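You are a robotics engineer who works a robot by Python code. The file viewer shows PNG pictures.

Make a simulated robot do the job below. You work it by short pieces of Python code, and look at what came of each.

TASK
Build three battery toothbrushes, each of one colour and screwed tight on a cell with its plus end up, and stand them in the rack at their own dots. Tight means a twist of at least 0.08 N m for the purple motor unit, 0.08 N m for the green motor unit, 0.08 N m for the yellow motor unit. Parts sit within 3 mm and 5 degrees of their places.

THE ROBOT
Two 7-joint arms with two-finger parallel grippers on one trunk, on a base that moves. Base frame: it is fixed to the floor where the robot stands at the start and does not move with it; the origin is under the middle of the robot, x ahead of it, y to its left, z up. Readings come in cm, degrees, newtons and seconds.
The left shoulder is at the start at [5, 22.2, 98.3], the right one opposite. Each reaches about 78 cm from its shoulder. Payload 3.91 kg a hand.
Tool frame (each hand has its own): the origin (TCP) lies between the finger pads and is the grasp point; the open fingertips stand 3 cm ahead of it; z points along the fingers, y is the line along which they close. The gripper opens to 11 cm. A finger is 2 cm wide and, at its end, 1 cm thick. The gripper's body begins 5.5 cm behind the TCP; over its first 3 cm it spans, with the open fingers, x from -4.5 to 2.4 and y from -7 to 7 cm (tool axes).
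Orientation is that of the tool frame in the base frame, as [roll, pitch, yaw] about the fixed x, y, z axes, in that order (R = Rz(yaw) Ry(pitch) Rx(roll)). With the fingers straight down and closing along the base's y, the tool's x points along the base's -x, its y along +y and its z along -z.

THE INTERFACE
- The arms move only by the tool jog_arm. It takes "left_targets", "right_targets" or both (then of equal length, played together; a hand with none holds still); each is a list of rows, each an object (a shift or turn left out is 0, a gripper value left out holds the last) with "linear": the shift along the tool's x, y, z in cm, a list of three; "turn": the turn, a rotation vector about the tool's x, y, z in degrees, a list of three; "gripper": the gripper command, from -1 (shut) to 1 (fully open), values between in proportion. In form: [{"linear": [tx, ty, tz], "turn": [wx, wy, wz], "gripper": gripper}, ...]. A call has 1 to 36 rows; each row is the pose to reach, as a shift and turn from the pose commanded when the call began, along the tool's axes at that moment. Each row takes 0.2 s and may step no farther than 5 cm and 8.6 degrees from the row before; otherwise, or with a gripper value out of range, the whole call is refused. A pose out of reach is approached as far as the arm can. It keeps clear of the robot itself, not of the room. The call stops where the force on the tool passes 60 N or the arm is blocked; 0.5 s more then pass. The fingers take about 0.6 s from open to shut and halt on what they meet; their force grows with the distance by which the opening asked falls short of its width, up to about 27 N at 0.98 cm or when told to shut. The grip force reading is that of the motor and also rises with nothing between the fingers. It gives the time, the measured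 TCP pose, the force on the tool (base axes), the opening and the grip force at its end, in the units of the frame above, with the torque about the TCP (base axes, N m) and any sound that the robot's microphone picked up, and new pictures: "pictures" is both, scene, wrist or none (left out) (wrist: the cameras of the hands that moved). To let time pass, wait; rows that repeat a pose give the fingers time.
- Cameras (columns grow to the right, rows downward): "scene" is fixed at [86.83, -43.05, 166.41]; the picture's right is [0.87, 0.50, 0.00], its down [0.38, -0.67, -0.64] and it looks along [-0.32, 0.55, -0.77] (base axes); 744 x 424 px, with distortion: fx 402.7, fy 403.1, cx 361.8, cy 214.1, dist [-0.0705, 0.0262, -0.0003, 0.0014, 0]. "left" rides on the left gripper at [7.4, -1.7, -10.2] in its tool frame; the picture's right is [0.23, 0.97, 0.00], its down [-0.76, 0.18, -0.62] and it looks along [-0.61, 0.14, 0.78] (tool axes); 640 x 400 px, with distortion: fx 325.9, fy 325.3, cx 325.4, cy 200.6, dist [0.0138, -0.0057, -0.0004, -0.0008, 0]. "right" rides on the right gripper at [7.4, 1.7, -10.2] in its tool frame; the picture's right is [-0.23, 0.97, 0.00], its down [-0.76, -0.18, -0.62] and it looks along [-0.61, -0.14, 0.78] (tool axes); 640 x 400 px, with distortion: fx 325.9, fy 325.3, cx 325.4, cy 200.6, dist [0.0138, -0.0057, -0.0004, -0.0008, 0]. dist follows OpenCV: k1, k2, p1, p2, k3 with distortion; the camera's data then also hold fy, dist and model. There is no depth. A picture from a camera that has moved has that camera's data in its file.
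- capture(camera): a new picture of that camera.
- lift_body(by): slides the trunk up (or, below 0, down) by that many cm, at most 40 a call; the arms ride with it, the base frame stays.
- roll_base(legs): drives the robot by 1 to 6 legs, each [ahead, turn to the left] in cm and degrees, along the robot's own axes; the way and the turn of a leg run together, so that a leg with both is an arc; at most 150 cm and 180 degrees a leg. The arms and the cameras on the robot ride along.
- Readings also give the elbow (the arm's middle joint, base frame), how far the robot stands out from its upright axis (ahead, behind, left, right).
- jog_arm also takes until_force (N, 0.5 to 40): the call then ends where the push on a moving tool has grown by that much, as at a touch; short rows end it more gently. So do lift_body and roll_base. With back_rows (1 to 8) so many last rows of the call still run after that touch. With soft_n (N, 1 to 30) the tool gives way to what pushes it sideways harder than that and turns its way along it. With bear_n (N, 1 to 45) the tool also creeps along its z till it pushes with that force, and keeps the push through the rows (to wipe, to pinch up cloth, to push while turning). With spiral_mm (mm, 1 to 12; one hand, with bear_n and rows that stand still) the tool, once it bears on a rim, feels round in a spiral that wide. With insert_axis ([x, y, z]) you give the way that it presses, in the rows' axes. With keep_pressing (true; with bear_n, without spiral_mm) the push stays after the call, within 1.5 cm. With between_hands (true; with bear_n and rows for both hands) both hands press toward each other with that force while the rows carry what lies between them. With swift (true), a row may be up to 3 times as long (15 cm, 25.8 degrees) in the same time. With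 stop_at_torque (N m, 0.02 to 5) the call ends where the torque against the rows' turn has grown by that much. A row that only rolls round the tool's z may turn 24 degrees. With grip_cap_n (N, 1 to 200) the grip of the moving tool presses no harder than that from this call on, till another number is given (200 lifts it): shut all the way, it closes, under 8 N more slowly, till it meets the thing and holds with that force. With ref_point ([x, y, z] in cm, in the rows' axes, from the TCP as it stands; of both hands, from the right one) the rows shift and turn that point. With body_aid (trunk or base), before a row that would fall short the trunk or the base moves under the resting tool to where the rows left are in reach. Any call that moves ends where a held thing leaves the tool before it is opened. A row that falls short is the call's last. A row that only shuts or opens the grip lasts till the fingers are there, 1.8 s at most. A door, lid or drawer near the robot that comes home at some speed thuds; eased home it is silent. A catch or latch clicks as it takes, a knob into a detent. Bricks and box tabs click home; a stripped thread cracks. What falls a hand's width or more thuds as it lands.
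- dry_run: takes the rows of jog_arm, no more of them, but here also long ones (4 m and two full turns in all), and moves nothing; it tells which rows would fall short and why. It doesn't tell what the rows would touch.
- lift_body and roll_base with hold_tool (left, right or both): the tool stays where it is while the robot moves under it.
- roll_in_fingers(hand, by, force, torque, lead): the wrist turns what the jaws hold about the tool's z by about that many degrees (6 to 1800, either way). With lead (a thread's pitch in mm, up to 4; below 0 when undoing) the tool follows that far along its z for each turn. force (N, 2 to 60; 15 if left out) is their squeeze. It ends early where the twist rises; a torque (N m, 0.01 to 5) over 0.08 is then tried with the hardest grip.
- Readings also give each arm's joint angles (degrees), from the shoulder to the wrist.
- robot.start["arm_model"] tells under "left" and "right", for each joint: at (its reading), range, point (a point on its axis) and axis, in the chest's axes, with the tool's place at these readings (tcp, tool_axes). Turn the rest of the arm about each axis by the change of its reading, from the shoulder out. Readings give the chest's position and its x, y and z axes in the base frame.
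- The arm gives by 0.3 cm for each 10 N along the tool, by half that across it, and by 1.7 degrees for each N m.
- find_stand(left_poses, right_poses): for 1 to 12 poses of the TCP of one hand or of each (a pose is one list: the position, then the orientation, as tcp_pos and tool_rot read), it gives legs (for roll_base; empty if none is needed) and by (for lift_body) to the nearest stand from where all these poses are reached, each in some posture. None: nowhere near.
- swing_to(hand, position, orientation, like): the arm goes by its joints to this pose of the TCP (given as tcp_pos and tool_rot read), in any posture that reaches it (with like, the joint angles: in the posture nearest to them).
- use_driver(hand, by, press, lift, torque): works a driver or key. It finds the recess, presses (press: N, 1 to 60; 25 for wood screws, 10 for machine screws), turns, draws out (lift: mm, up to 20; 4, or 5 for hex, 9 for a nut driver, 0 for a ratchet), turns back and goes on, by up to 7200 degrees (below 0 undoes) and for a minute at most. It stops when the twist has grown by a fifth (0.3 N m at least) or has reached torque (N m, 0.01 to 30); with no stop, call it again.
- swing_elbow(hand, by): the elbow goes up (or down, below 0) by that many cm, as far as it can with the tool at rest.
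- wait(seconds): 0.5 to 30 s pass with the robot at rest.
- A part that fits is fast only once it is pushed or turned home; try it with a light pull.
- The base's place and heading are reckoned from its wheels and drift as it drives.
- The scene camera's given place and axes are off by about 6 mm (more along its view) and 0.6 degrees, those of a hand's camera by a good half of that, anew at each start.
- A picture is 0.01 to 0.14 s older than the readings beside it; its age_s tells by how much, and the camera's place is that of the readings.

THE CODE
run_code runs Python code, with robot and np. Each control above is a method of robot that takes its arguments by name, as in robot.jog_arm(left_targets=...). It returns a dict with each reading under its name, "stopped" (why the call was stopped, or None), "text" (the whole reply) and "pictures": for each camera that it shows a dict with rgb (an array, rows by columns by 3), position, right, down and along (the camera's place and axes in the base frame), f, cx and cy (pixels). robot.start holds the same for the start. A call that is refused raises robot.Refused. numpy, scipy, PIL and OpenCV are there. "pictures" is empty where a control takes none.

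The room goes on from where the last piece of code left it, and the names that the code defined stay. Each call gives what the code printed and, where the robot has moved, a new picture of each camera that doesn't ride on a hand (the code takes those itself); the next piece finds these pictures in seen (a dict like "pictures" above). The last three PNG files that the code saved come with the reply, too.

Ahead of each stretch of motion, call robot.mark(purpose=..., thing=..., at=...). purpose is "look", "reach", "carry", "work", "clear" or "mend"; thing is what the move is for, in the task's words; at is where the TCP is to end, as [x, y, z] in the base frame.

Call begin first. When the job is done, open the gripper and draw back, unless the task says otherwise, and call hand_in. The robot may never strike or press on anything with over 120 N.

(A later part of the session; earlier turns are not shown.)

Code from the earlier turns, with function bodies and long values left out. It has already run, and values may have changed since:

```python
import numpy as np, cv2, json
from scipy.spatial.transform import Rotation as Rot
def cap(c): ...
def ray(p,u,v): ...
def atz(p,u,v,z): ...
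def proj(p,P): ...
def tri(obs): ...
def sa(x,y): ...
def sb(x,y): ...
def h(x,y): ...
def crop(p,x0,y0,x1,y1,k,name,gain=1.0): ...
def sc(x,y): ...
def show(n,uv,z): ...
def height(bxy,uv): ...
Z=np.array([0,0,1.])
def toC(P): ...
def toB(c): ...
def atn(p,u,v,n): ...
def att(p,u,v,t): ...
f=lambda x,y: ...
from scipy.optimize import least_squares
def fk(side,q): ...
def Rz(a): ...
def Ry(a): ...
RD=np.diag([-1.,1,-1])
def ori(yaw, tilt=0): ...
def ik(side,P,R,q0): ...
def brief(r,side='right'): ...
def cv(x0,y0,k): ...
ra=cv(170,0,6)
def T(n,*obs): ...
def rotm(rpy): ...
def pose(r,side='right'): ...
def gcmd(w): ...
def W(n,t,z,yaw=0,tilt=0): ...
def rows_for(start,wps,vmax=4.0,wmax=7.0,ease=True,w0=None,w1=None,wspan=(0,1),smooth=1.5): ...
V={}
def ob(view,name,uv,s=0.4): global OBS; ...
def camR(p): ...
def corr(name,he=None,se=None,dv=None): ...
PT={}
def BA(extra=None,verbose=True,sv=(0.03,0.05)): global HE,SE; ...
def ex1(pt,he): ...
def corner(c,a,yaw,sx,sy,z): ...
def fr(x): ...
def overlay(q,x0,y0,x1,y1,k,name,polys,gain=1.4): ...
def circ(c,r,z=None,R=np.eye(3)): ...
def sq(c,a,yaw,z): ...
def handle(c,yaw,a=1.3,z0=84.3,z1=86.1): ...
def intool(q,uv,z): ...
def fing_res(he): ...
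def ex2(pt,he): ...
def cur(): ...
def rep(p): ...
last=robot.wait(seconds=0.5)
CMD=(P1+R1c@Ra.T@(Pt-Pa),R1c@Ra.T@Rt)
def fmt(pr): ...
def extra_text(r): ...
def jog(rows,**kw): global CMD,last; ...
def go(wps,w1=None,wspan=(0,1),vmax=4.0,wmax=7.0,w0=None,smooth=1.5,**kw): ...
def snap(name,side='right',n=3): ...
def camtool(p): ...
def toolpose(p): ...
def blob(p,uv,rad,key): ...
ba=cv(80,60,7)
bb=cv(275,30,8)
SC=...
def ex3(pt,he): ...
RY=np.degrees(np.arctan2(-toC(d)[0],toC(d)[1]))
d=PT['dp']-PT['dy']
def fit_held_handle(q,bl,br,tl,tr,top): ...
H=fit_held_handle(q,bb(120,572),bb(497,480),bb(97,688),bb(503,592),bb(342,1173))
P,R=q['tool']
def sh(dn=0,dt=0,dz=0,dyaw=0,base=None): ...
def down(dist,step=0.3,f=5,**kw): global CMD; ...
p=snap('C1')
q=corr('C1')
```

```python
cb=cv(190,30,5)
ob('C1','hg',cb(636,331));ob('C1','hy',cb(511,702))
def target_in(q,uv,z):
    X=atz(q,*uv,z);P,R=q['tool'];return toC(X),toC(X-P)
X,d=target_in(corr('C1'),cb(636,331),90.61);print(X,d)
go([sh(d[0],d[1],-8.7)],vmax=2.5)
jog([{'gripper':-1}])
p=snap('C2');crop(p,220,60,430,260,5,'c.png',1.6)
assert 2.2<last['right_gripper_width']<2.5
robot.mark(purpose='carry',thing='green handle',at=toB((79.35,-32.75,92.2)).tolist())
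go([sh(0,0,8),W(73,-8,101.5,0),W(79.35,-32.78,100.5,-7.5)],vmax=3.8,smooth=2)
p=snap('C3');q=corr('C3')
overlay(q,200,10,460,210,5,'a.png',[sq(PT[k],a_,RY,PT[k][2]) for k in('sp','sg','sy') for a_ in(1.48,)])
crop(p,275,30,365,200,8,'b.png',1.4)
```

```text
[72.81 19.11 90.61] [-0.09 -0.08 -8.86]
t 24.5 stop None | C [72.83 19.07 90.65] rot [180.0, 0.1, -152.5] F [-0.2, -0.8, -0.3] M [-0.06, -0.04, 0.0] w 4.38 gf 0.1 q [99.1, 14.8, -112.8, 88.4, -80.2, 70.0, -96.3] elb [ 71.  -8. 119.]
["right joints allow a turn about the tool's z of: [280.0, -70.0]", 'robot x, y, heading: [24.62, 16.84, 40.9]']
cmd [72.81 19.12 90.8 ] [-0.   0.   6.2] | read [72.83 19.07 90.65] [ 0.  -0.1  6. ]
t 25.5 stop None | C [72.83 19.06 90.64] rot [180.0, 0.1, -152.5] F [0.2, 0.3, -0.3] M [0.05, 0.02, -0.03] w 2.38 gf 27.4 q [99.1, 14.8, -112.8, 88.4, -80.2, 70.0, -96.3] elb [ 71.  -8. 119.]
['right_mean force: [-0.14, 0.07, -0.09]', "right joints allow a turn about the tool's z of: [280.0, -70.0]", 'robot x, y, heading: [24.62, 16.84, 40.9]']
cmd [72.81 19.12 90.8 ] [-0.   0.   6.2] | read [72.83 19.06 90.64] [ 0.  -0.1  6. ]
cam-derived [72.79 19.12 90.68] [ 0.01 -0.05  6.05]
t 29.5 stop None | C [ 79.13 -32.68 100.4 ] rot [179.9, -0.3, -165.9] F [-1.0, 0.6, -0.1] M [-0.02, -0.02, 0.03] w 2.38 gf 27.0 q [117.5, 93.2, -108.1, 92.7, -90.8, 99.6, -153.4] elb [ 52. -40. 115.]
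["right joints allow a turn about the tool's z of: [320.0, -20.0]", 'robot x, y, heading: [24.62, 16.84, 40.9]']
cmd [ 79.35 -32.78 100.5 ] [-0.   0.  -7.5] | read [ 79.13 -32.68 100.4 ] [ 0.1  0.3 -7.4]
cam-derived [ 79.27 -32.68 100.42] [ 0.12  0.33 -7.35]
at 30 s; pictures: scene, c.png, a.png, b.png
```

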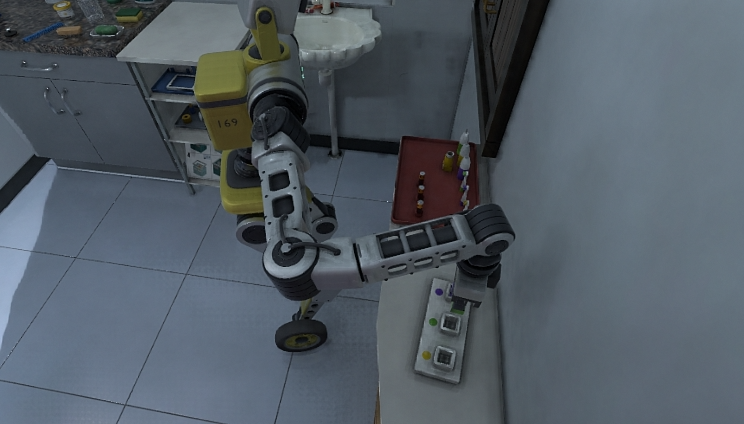

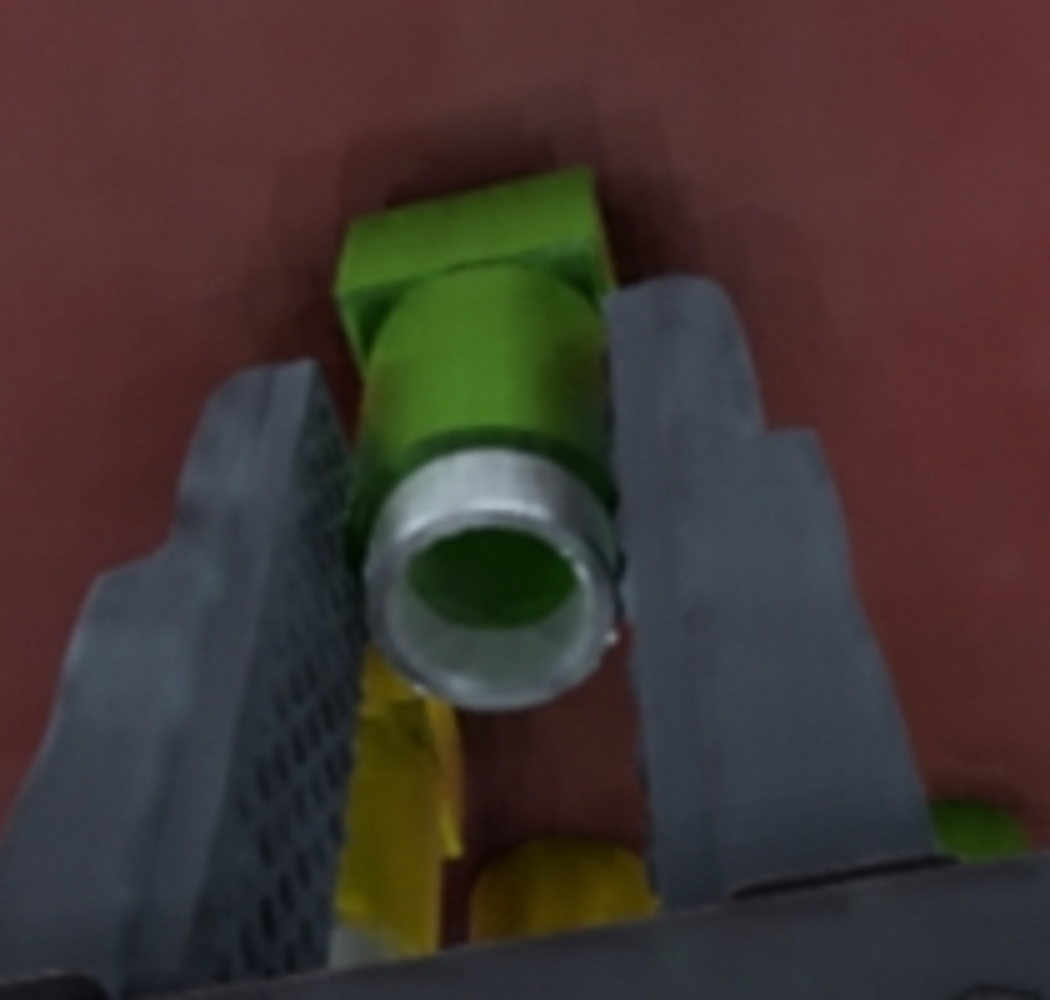

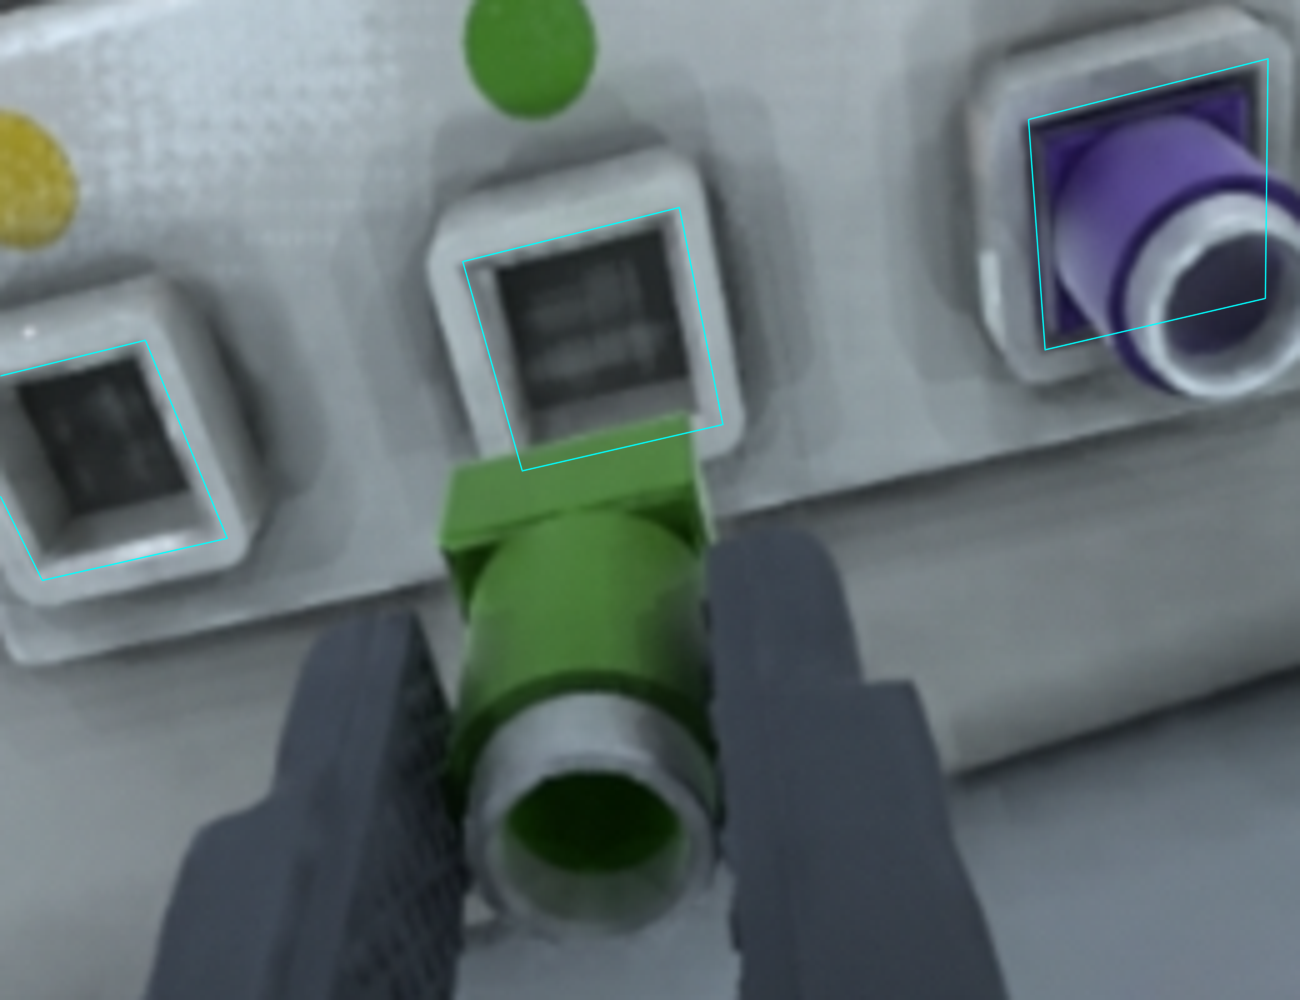

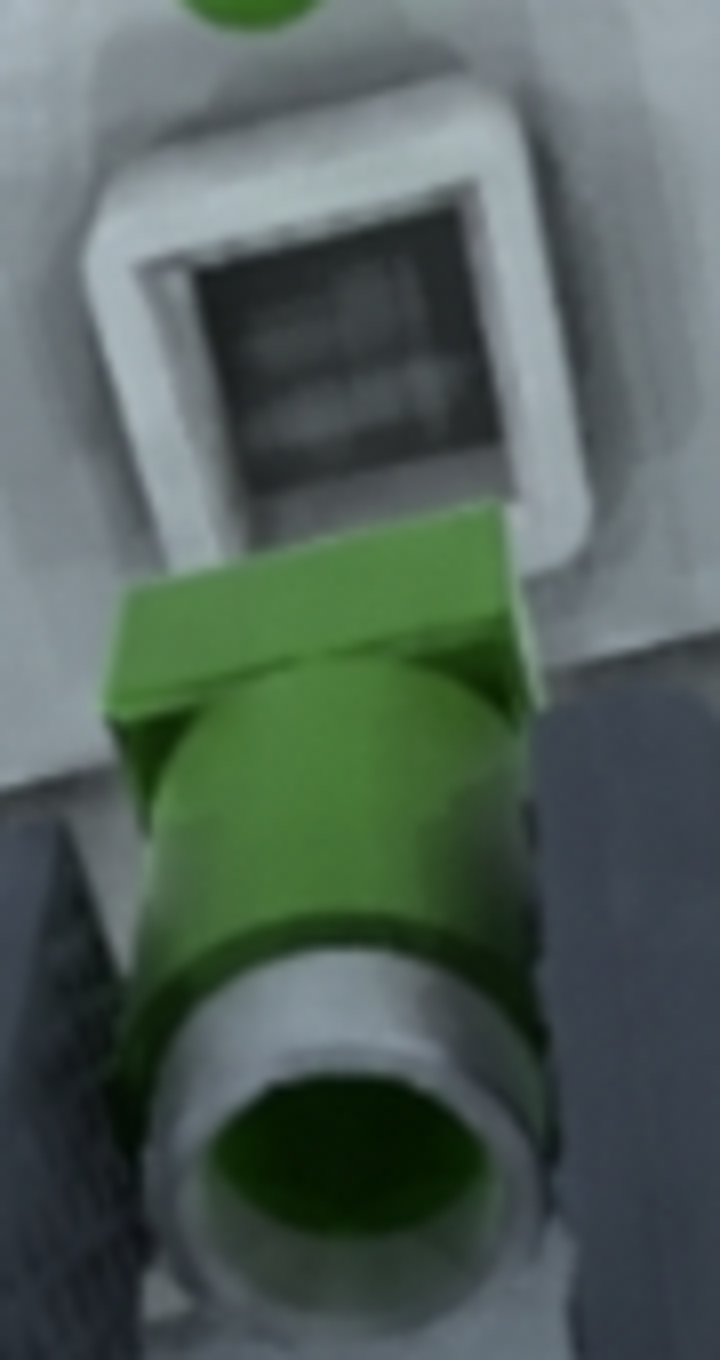

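```python
q=corr('C3');H=fit_held_handle(q,bb(126,592),bb(503,500),bb(105,712),bb(510,615),bb(349,1195))
P,R=q['tool'];d=toC(PT['sg']-(P+R@H[:3]));print(d,fmt(q['tool']))
yawnow=Rot.from_matrix(Rz(-21.5)@R@RD.T).as_euler('xyz',degrees=True)[2]-H[3];dy=RY-yawnow;print(dy)
assert abs(d[0])<.35 and abs(d[1])<.35 and abs(dy)<2
go([sh(d[0],d[1],-6.2,dy)],vmax=2.5)
down(2.9,step=.4,f=5)
p=snap('C4');crop(p,200,40,440,240,5,'a.png',1.3)
```

```text
held (bottom x,y,z, yaw, pitch) [ 0.01  0.12  5.63 -0.72 -0.92] [ 0.6 -0.3 -0.4 -0.2 -0.1  0.1 -0.   0.1 -0.1  0.2 -0.6]
[ 0.05 -0.14 -6.82] [ 79.26 -32.72 100.45] [ 0.09  0.25 -7.4 ]
-0.8338008232586951
t 30.7 stop None | C [ 79.22 -32.8   94.14] rot [179.9, 0.1, -167.0] F [0.0, -0.5, -0.3] M [0.01, -0.05, 0.0] w 2.38 gf 26.9 q [110.5, 94.3, -112.8, 93.5, -91.6, 87.5, -152.4] elb [ 51. -40. 114.]
["right joints allow a turn about the tool's z of: [320.0, -20.0]", 'robot x, y, heading: [24.62, 16.84, 40.9]']
cmd [ 79.4  -32.92  94.3 ] [-0.    0.   -8.33] | read [ 79.22 -32.8   94.14] [ 0.1 -0.1 -8.5]
t 32.0 stop stopped in row 4 (right hand): the force on the tool changed by as much as was asked; the commanded pose now lies on the row's line, as far along as the tool got | C [ 79.24 -32.9   93.75] rot [179.8, 0.2, -167.0] F [-1.2, -0.2, 1.6] M [0.03, 0.02, 0.0] w 2.38 gf 26.9 q [109.7, 94.1, -112.8, 93.2, -91.5, 86.7, -152.6] elb [ 51. -40. 115.]
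["right joints allow a turn about the tool's z of: [320.0, -20.0]", 'robot x, y, heading: [24.62, 16.84, 40.9]', "stopped in row 4 (right hand): the force on the tool changed by as much as was asked; the commanded pose now lies on the row's line, as far along as the tool got"]
cmd [ 79.4  -32.92  91.4 ] [-0.    0.   -8.33] | read [ 79.24 -32.9   93.75] [ 0.2 -0.2 -8.5]
cmd reset [ 79.4  -32.92  93.91] [-0.    0.   -8.33]
cam-derived [ 79.26 -32.95  93.73] [ 0.06 -0.13 -8.48]
at 32 s; pictures: scene, a.png
```

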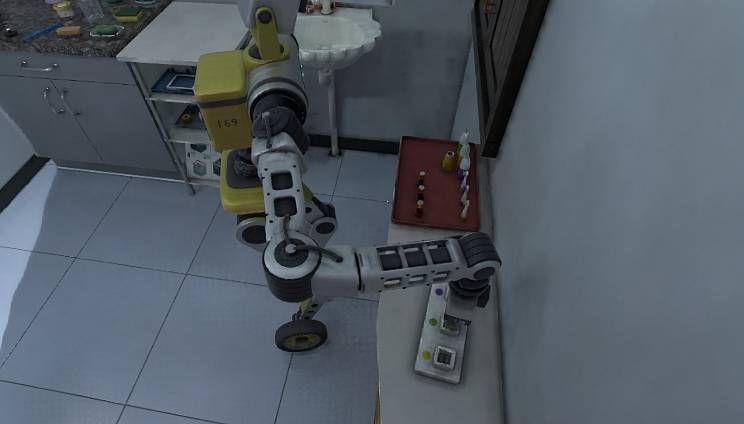

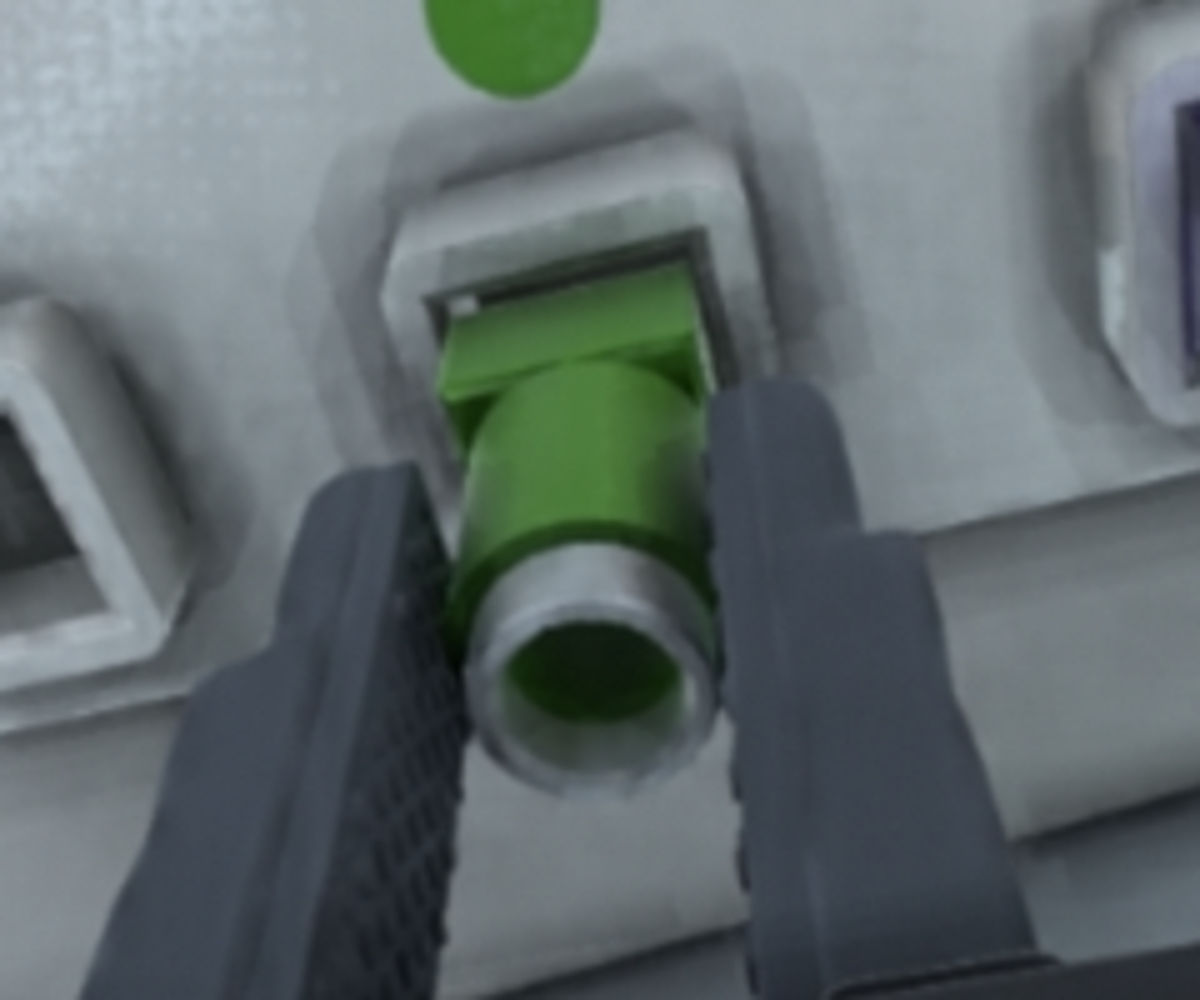

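```python
cc=cv(200,40,5);q=corr('C4')
m=[intool(q,cc(*xy),5.72) for xy in[(421,298),(706,227)]];ft=[intool(q,cc(*xy),5.75) for xy in[(452,319),(686,261)]]
print(m,ft)
def cen(a,b,half):
    e=(b-a)[:2];L=np.linalg.norm(e);e/=L;nrm=np.array([-e[1],e[0]]);return (a+b)[:2]/2+nrm*L/2,L,np.degrees(np.arctan2(-e[0],e[1]))
print(cen(*m,0),cen(*ft,0))
crop(V['C4'],270,70,360,130,14,'a.png',1.6)
q=corr('B2');print([intool(q,cc(*xy),4.2) for xy in[(402,357),(706,284)]])
```

```text
[array([ 1.45, -1.39,  5.72]), array([1.49, 1.56, 5.72])] [array([ 1.16, -1.16,  5.75]), array([1.19, 1.29, 5.75])]
(array([-0.01,  0.1 ]), np.float64(2.9517168744031825), np.float64(-0.7093025226795213)) (array([-0.05,  0.08]), np.float64(2.454092100091786), np.float64(-0.7867388491551848))
[array([ 1.48, -1.42,  4.2 ]), array([1.51, 1.5 , 4.2 ])]
at 32 s; pictures: a.png
```

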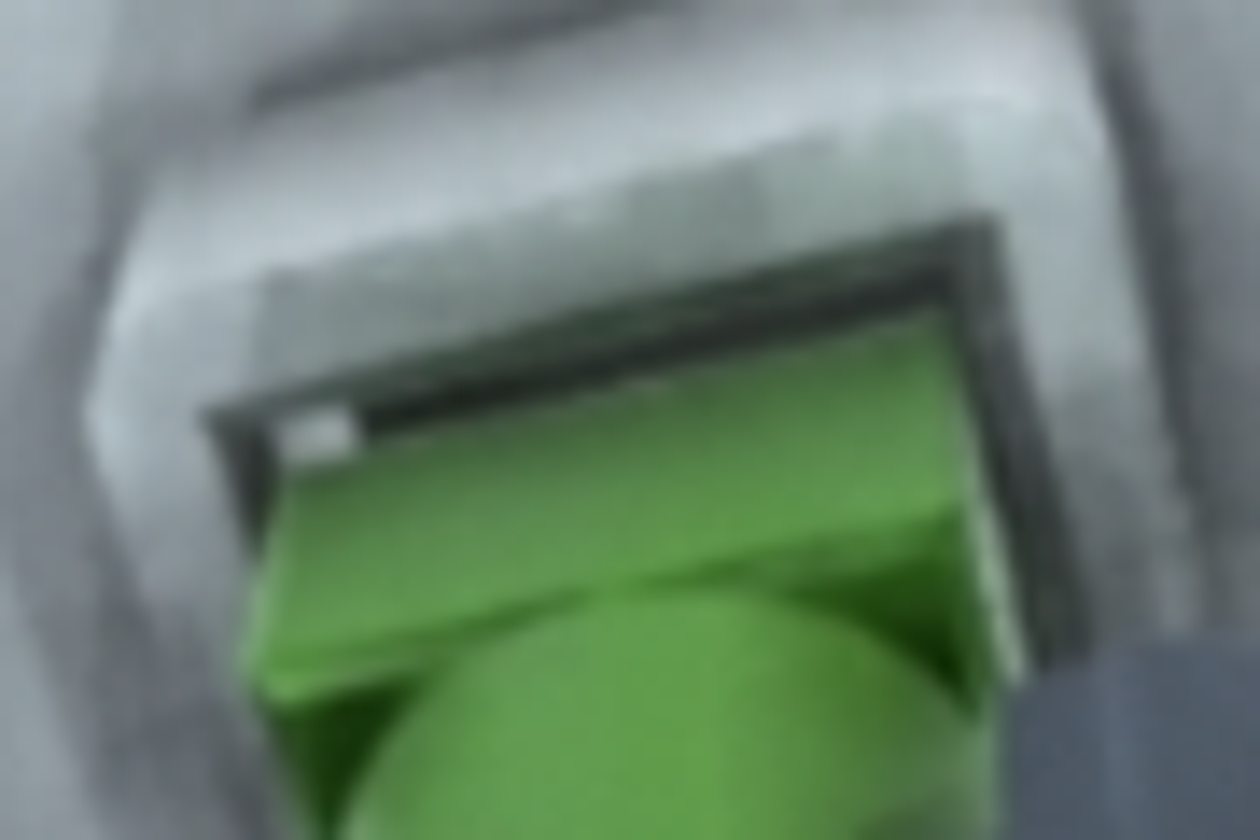

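```python
def down(dist,step=0.3,f=5,dn=0,dt=0,**kw):
    global CMD
    P0,R0_=CMD;z0=last['right_tcp_pos'][2];n=int(np.ceil(dist/step));off=toB((dn,dt,0))
    rows=[{'linear':(R0_.T@(off+np.array([0,0,-dist*(i+1)/n]))).round(4).tolist()} for i in range(n)]
    if dn or dt: rows=[{'linear':(R0_.T@off).round(4).tolist()}]+rows
    r=jog(rows,until_force=f,**kw)
    if r['stopped']:
        CMD=(P0+off+Z*(r['right_tcp_pos'][2]-z0),R0_);print('cmd reset',fmt(CMD))
    return r
def extra_text(r):
    tx=[l for l in r['text'].split('\n') if not any(l.startswith(k) for k in('left_','right_tcp','right_tool','right_ft','right_mom','right_grip','right_joint','right_elbow','clock','trunk','stands','chest','right joints allow')) and l!=r['stopped']]
    if tx: print(tx)
down(2.3,step=.3,f=6,dn=-.12,dt=.02)
p=snap('C5');crop(p,200,40,440,240,5,'a.png',1.3)
```

```text
t 33.2 stop stopped in row 4 (right hand): the force on the tool changed by as much as was asked; the commanded pose now lies on the row's line, as far along as the tool got | C [ 79.15 -32.89  93.68] rot [179.9, 0.1, -167.0] F [-0.5, -0.5, -0.4] M [-0.02, 0.05, 0.03] w 2.38 gf 26.8 q [109.3, 94.2, -112.6, 93.4, -91.5, 86.6, -152.4] elb [ 51. -40. 115.]
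['robot x, y, heading: [24.62, 16.84, 40.9]']
cmd [ 79.28 -32.9   91.61] [-0.    0.   -8.33] | read [ 79.15 -32.89  93.68] [ 0.1 -0.1 -8.5]
cmd reset [ 79.28 -32.9   93.84] [-0.    0.   -8.33]
cam-derived [ 79.24 -32.88  93.62] [ 0.12  0.   -8.43]
at 33 s; pictures: scene, a.png
```

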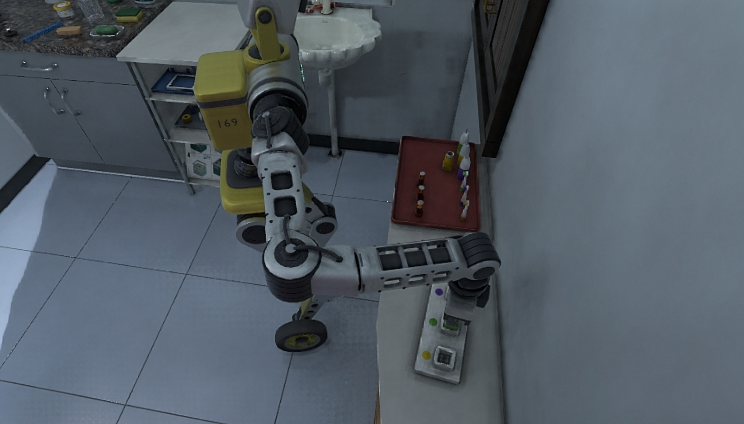

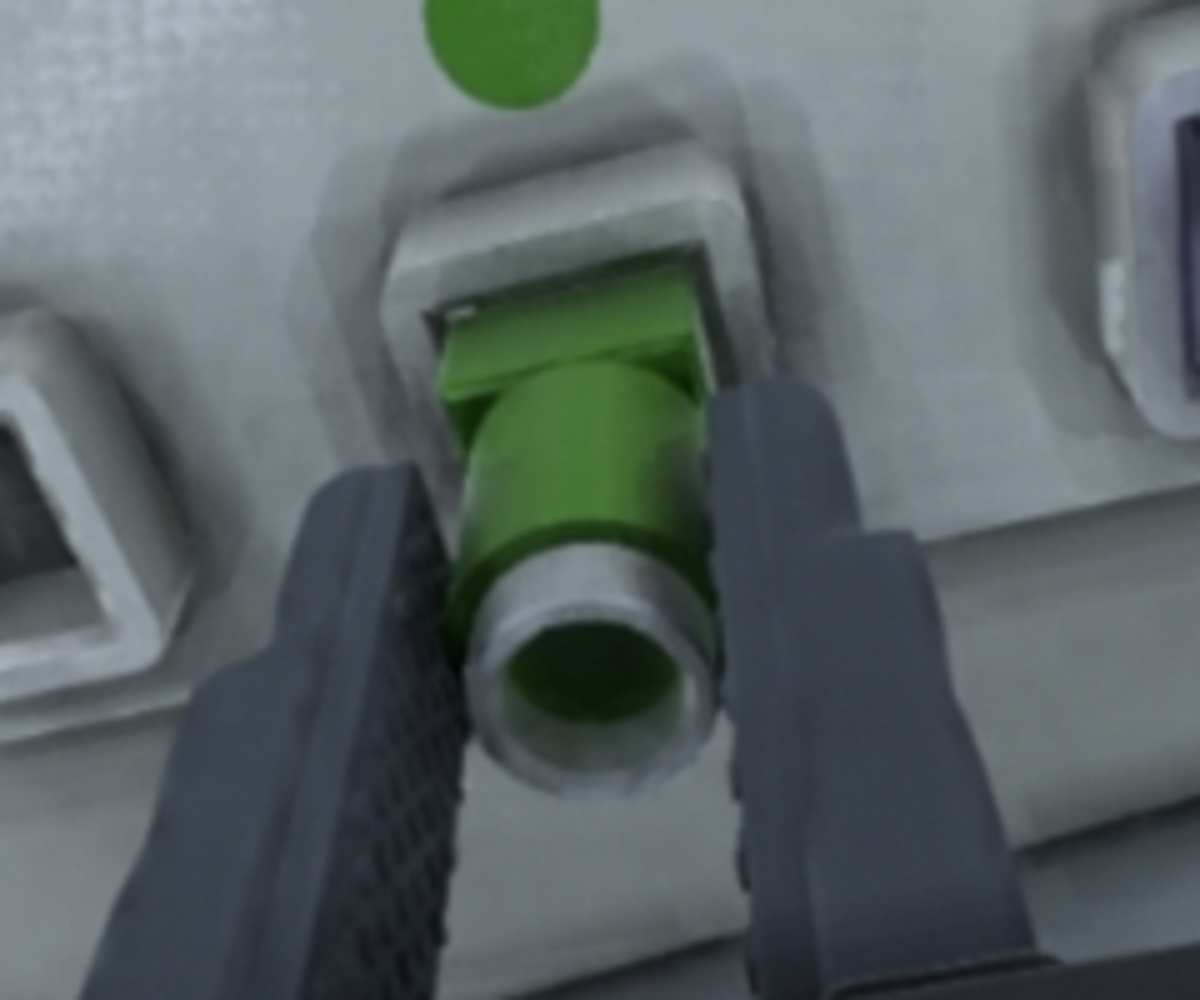

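```python
crop(V['C5'],270,70,360,130,14,'a.png',1.6);crop(V['B2'],270,80,360,140,14,'b.png',1.6)
print(last['text'])
```

```text
clock: 33.2
left_tcp_pos: [33.43, 56.51, 131.24]
left_tool_rot: [180.0, 0.1, -138.8]
left_ft_force: [-0.2, 0.4, 0.1]
left_moment: [0.0, 0.02, -0.02]
left_gripper_width: 10.97
left_grip_force: 0.2
left_joint angles: [-10.6, 142.1, 47.9, 89.4, -35.1, 109.4, -142.1]
left_elbow: [6.75, 53.92, 138.75]
right_tcp_pos: [85.7, -1.59, 93.68]
right_tool_rot: [179.9, 0.1, -167.0]
right_ft_force: [-0.5, -0.5, -0.4]
right_moment: [-0.02, 0.05, 0.03]
right_gripper_width: 2.38
right_grip_force: 26.8
right_joint angles: [109.3, 94.2, -112.6, 93.4, -91.5, 86.6, -152.4]
right_elbow: [62.38, -18.54, 114.67]
right joints allow a turn about the tool's z of: [320.0, -20.0]
trunk travel left (down, up): [-39.4, 8.8]
robot x, y, heading: [24.62, 16.84, 40.9]
stands out: [38.5, 29.3, 46.8, 60.3]
chest position: [24.6, 17.17, 115.19]
chest axes: [[0.7535, 0.6575, 0.0001], [-0.6575, 0.7535, -0.0001], [-0.0002, 0.0, 1.0]]
stopped in row 4 (right hand): the force on the tool changed by as much as was asked; the commanded pose now lies on the row's line, as far along as the tool got
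at 33 s; pictures: a.png, b.png
```

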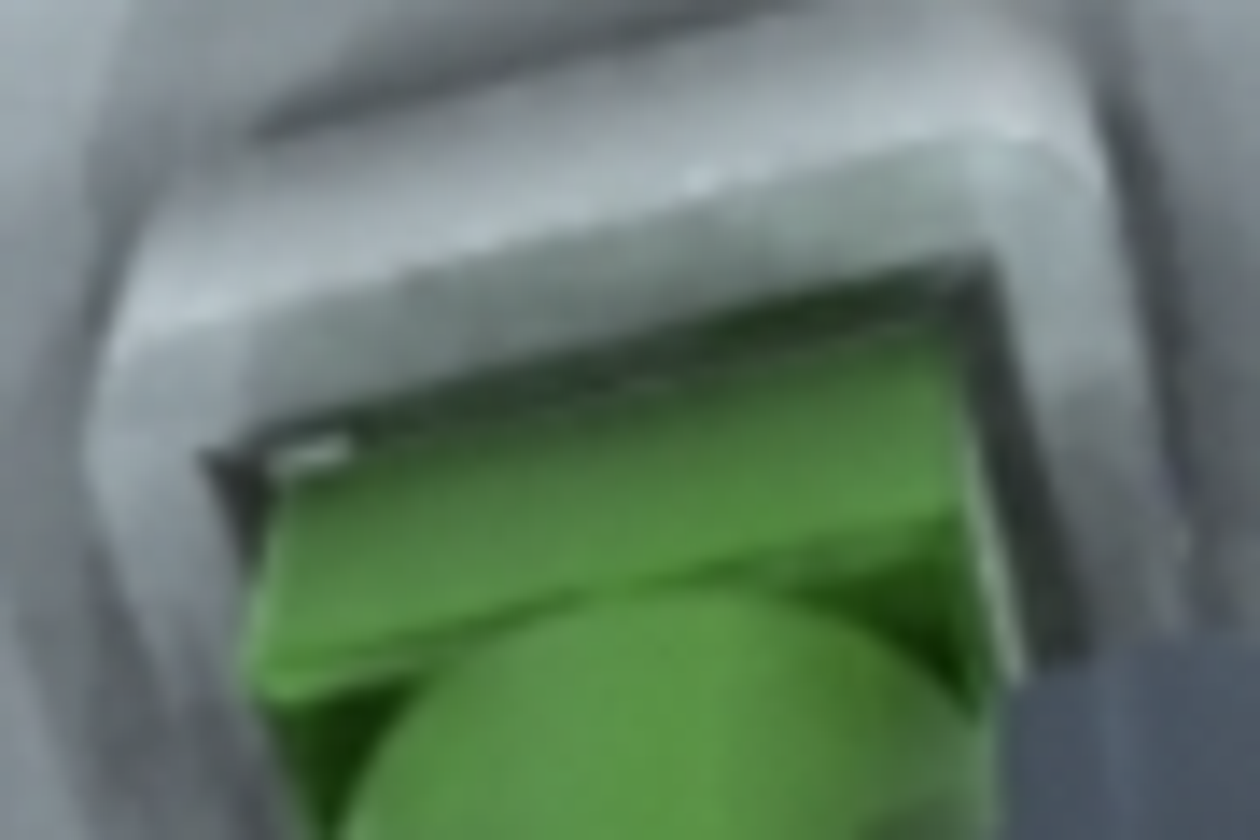

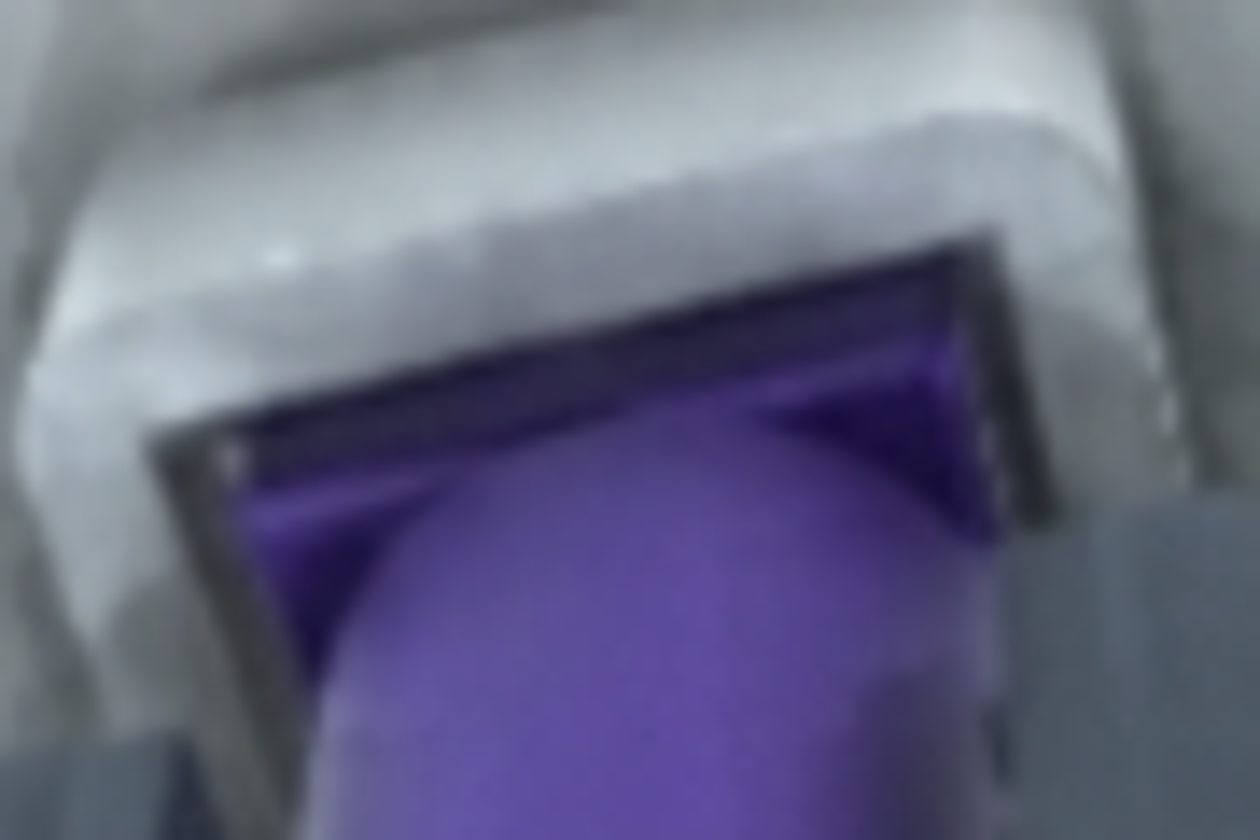

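```python
def resync():
    global CMD
    a=cur();b=pose(last);CMD=((a[0]+b[0])/2,Rot.from_matrix([a[1],b[1]]).mean().as_matrix());print('resync',fmt(CMD))
def cur(): return camtool(dict(robot.capture(camera='right')['pictures']['right']))
robot.mark(purpose='carry',thing='green handle',at=toB((79.3,-32.85,92.1)).tolist())
jog([{}]*2,bear_n=10,spiral_mm=2);resync()
p=snap('C6');crop(p,200,40,440,240,5,'a.png',1.3)
```

```text
t 51.2 stop None | C [ 79.18 -32.85  92.15] rot [-179.8, 0.5, -166.9] F [-1.1, -1.5, 8.2] M [-0.06, 0.07, 0.0] w 2.38 gf 27.2 q [101.1, 93.7, -108.0, 93.4, -91.4, 82.9, -152.1] elb [ 52. -40. 114.]
['right_mean force: [-1.36, -0.03, 7.31]', 'the right tool went since the first touch: [-0.03, 0.05, -0.01]', 'robot x, y, heading: [24.61, 16.84, 40.9]']
cmd [ 79.28 -32.9   93.84] [-0.    0.   -8.33] | read [ 79.18 -32.85  92.15] [-0.2 -0.5 -8.4]
resync [ 79.17 -32.82  92.15] [-0.21 -0.46 -8.4 ]
cam-derived [ 79.16 -32.78  92.15] [-0.23 -0.42 -8.4 ]
at 51 s; pictures: scene, a.png
```

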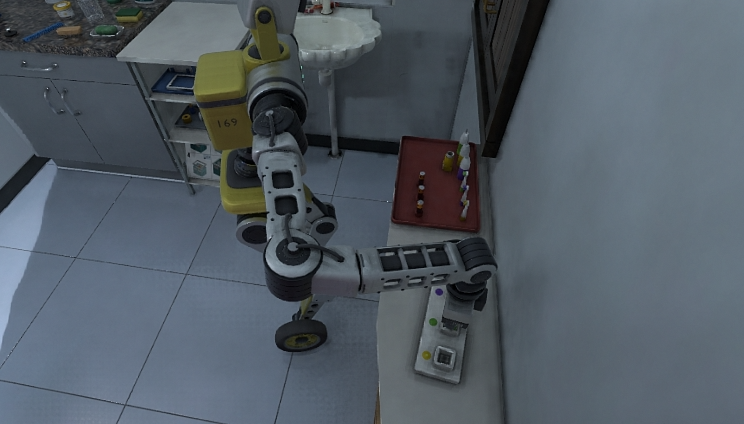

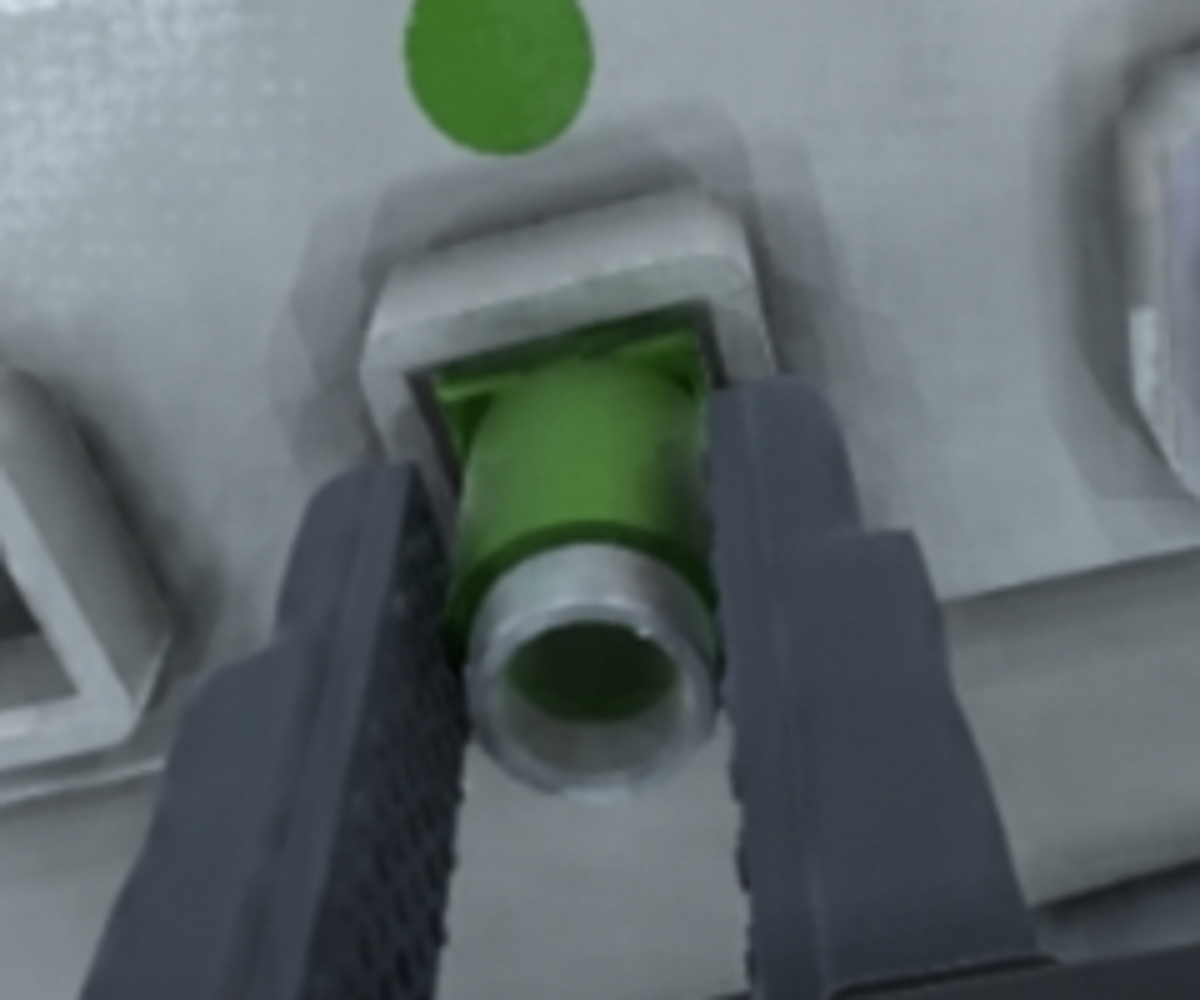

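```python
robot.mark(purpose='clear',thing='green handle',at=toB((79.2,-32.8,98.5)).tolist())
jog([{'gripper':gcmd(4.2)}]);resync()
p=snap('C7')
robot.mark(purpose='reach',thing='yellow handle',at=toB((77.85,16.6,90.8)).tolist())
go([sh(0,0,7),W(75,-3,102,-7),W(77.85,16.6,101,-7)],vmax=4,smooth=2)
p=snap('D1');q=corr('D1')
overlay(q,0,0,640,400,2,'a.png',handle(PT['hy'],3,1.2,85,86.9))
overlay(q,220,30,420,230,6,'b.png',handle(PT['hy'],3,1.2,85,86.9))
```

```text
t 52.6 stop None | C [ 79.18 -32.85  92.17] rot [-179.8, 0.5, -166.8] F [0.0, -0.3, -0.4] M [0.01, -0.01, 0.04] w 4.21 gf 0.1 q [101.1, 93.9, -107.8, 93.7, -91.5, 83.1, -152.0] elb [ 51. -40. 115.]
['right_mean force: [0.18, -0.11, 0.06]', 'robot x, y, heading: [24.62, 16.84, 40.9]']
cmd [ 79.17 -32.82  92.15] [-0.21 -0.46 -8.4 ] | read [ 79.18 -32.85  92.17] [-0.2 -0.5 -8.3]
resync [ 79.17 -32.82  92.17] [-0.21 -0.46 -8.34]
cam-derived [ 79.17 -32.79  92.17] [-0.22 -0.43 -8.39]
t 56.3 stop None | C [ 77.96  16.5  100.99] rot [179.9, -0.5, -165.8] F [0.0, -0.4, -0.5] M [0.01, -0.02, -0.03] w 4.21 gf 0.1 q [100.7, 21.3, -96.6, 81.3, -79.2, 88.7, -93.8] elb [ 71. -11. 120.]
['robot x, y, heading: [24.62, 16.84, 40.9]']
cmd [ 77.85  16.6  101.  ] [-0.  0. -7.] | read [ 77.96  16.5  100.99] [ 0.1  0.5 -7.3]
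cam-derived [ 78.11  16.6  100.93] [ 0.13  0.57 -7.41]
at 56 s; pictures: scene, a.png, b.png
```

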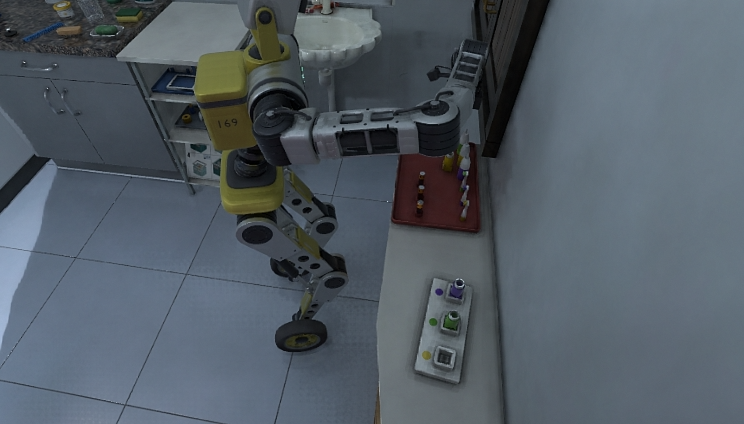

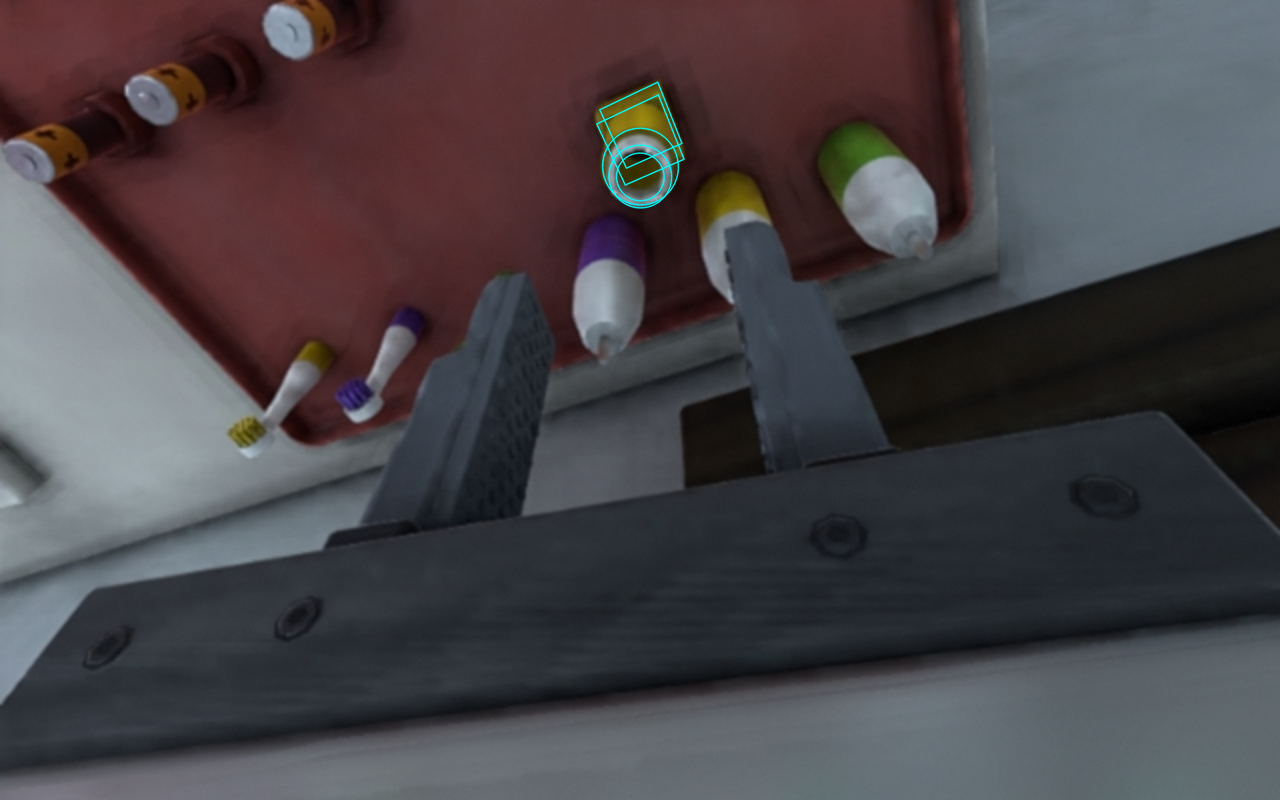

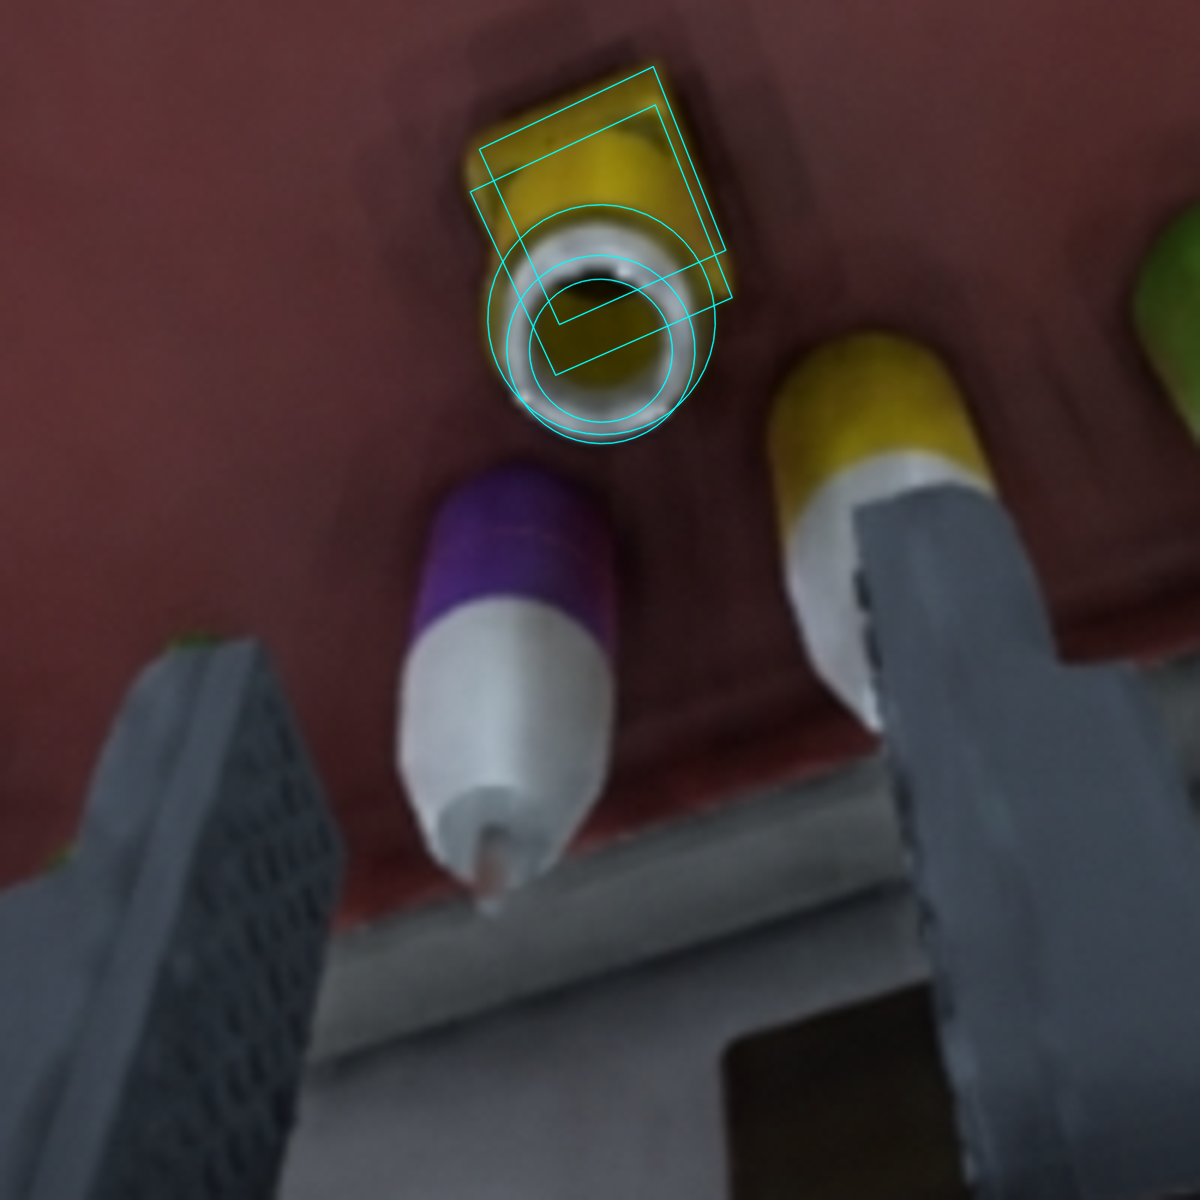

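```python
CMD=(toB((78.0,16.55,100.98)),Rz(21.5)@Rot.from_euler('xyz',[0.17,0.48,-7.1],degrees=True).as_matrix()@RD);V['D1']['cmd']=CMD
crop(V['D1'],395,50,485,140,11,'a.png',1.4)
crop(V['D1'],100,140,230,240,9,'b.png',1.4)
crop(V['C1'],50,170,210,270,8,'c.png',1.4)
db=cv(220,30,6)
ob('D1','hy',db(599,342))
X,e=tri([(corr('D1'),*db(726,1045)),(corr('R1'),*ra(718,922)),(corr('S'),*f(492,940))]);print('frame',toC(X),e)
X,e=tri([(corr('D1'),*db(489,905)),(corr('R1'),*ra(677,828))]);print('mp tip',toC(X),e)
X,e=tri([(corr('D1'),*h(925,254)),(corr('S'),*sc(865,52))]);print('mg tip',toC(X),e)
```

```text
frame [86.34 15.11 92.11] [array([-0.1,  1.2]), array([0.3, 0. ]), array([-0.3,  0.2])]
mp tip [82.12 13.8  93.92] [array([0.4, 0.6]), array([-0.1, -0.3])]
mg tip [82.05 24.07 93.88] [array([0.9, 1.3]), array([-0.3,  0.2])]
at 56 s; pictures: a.png, b.png, c.png
```

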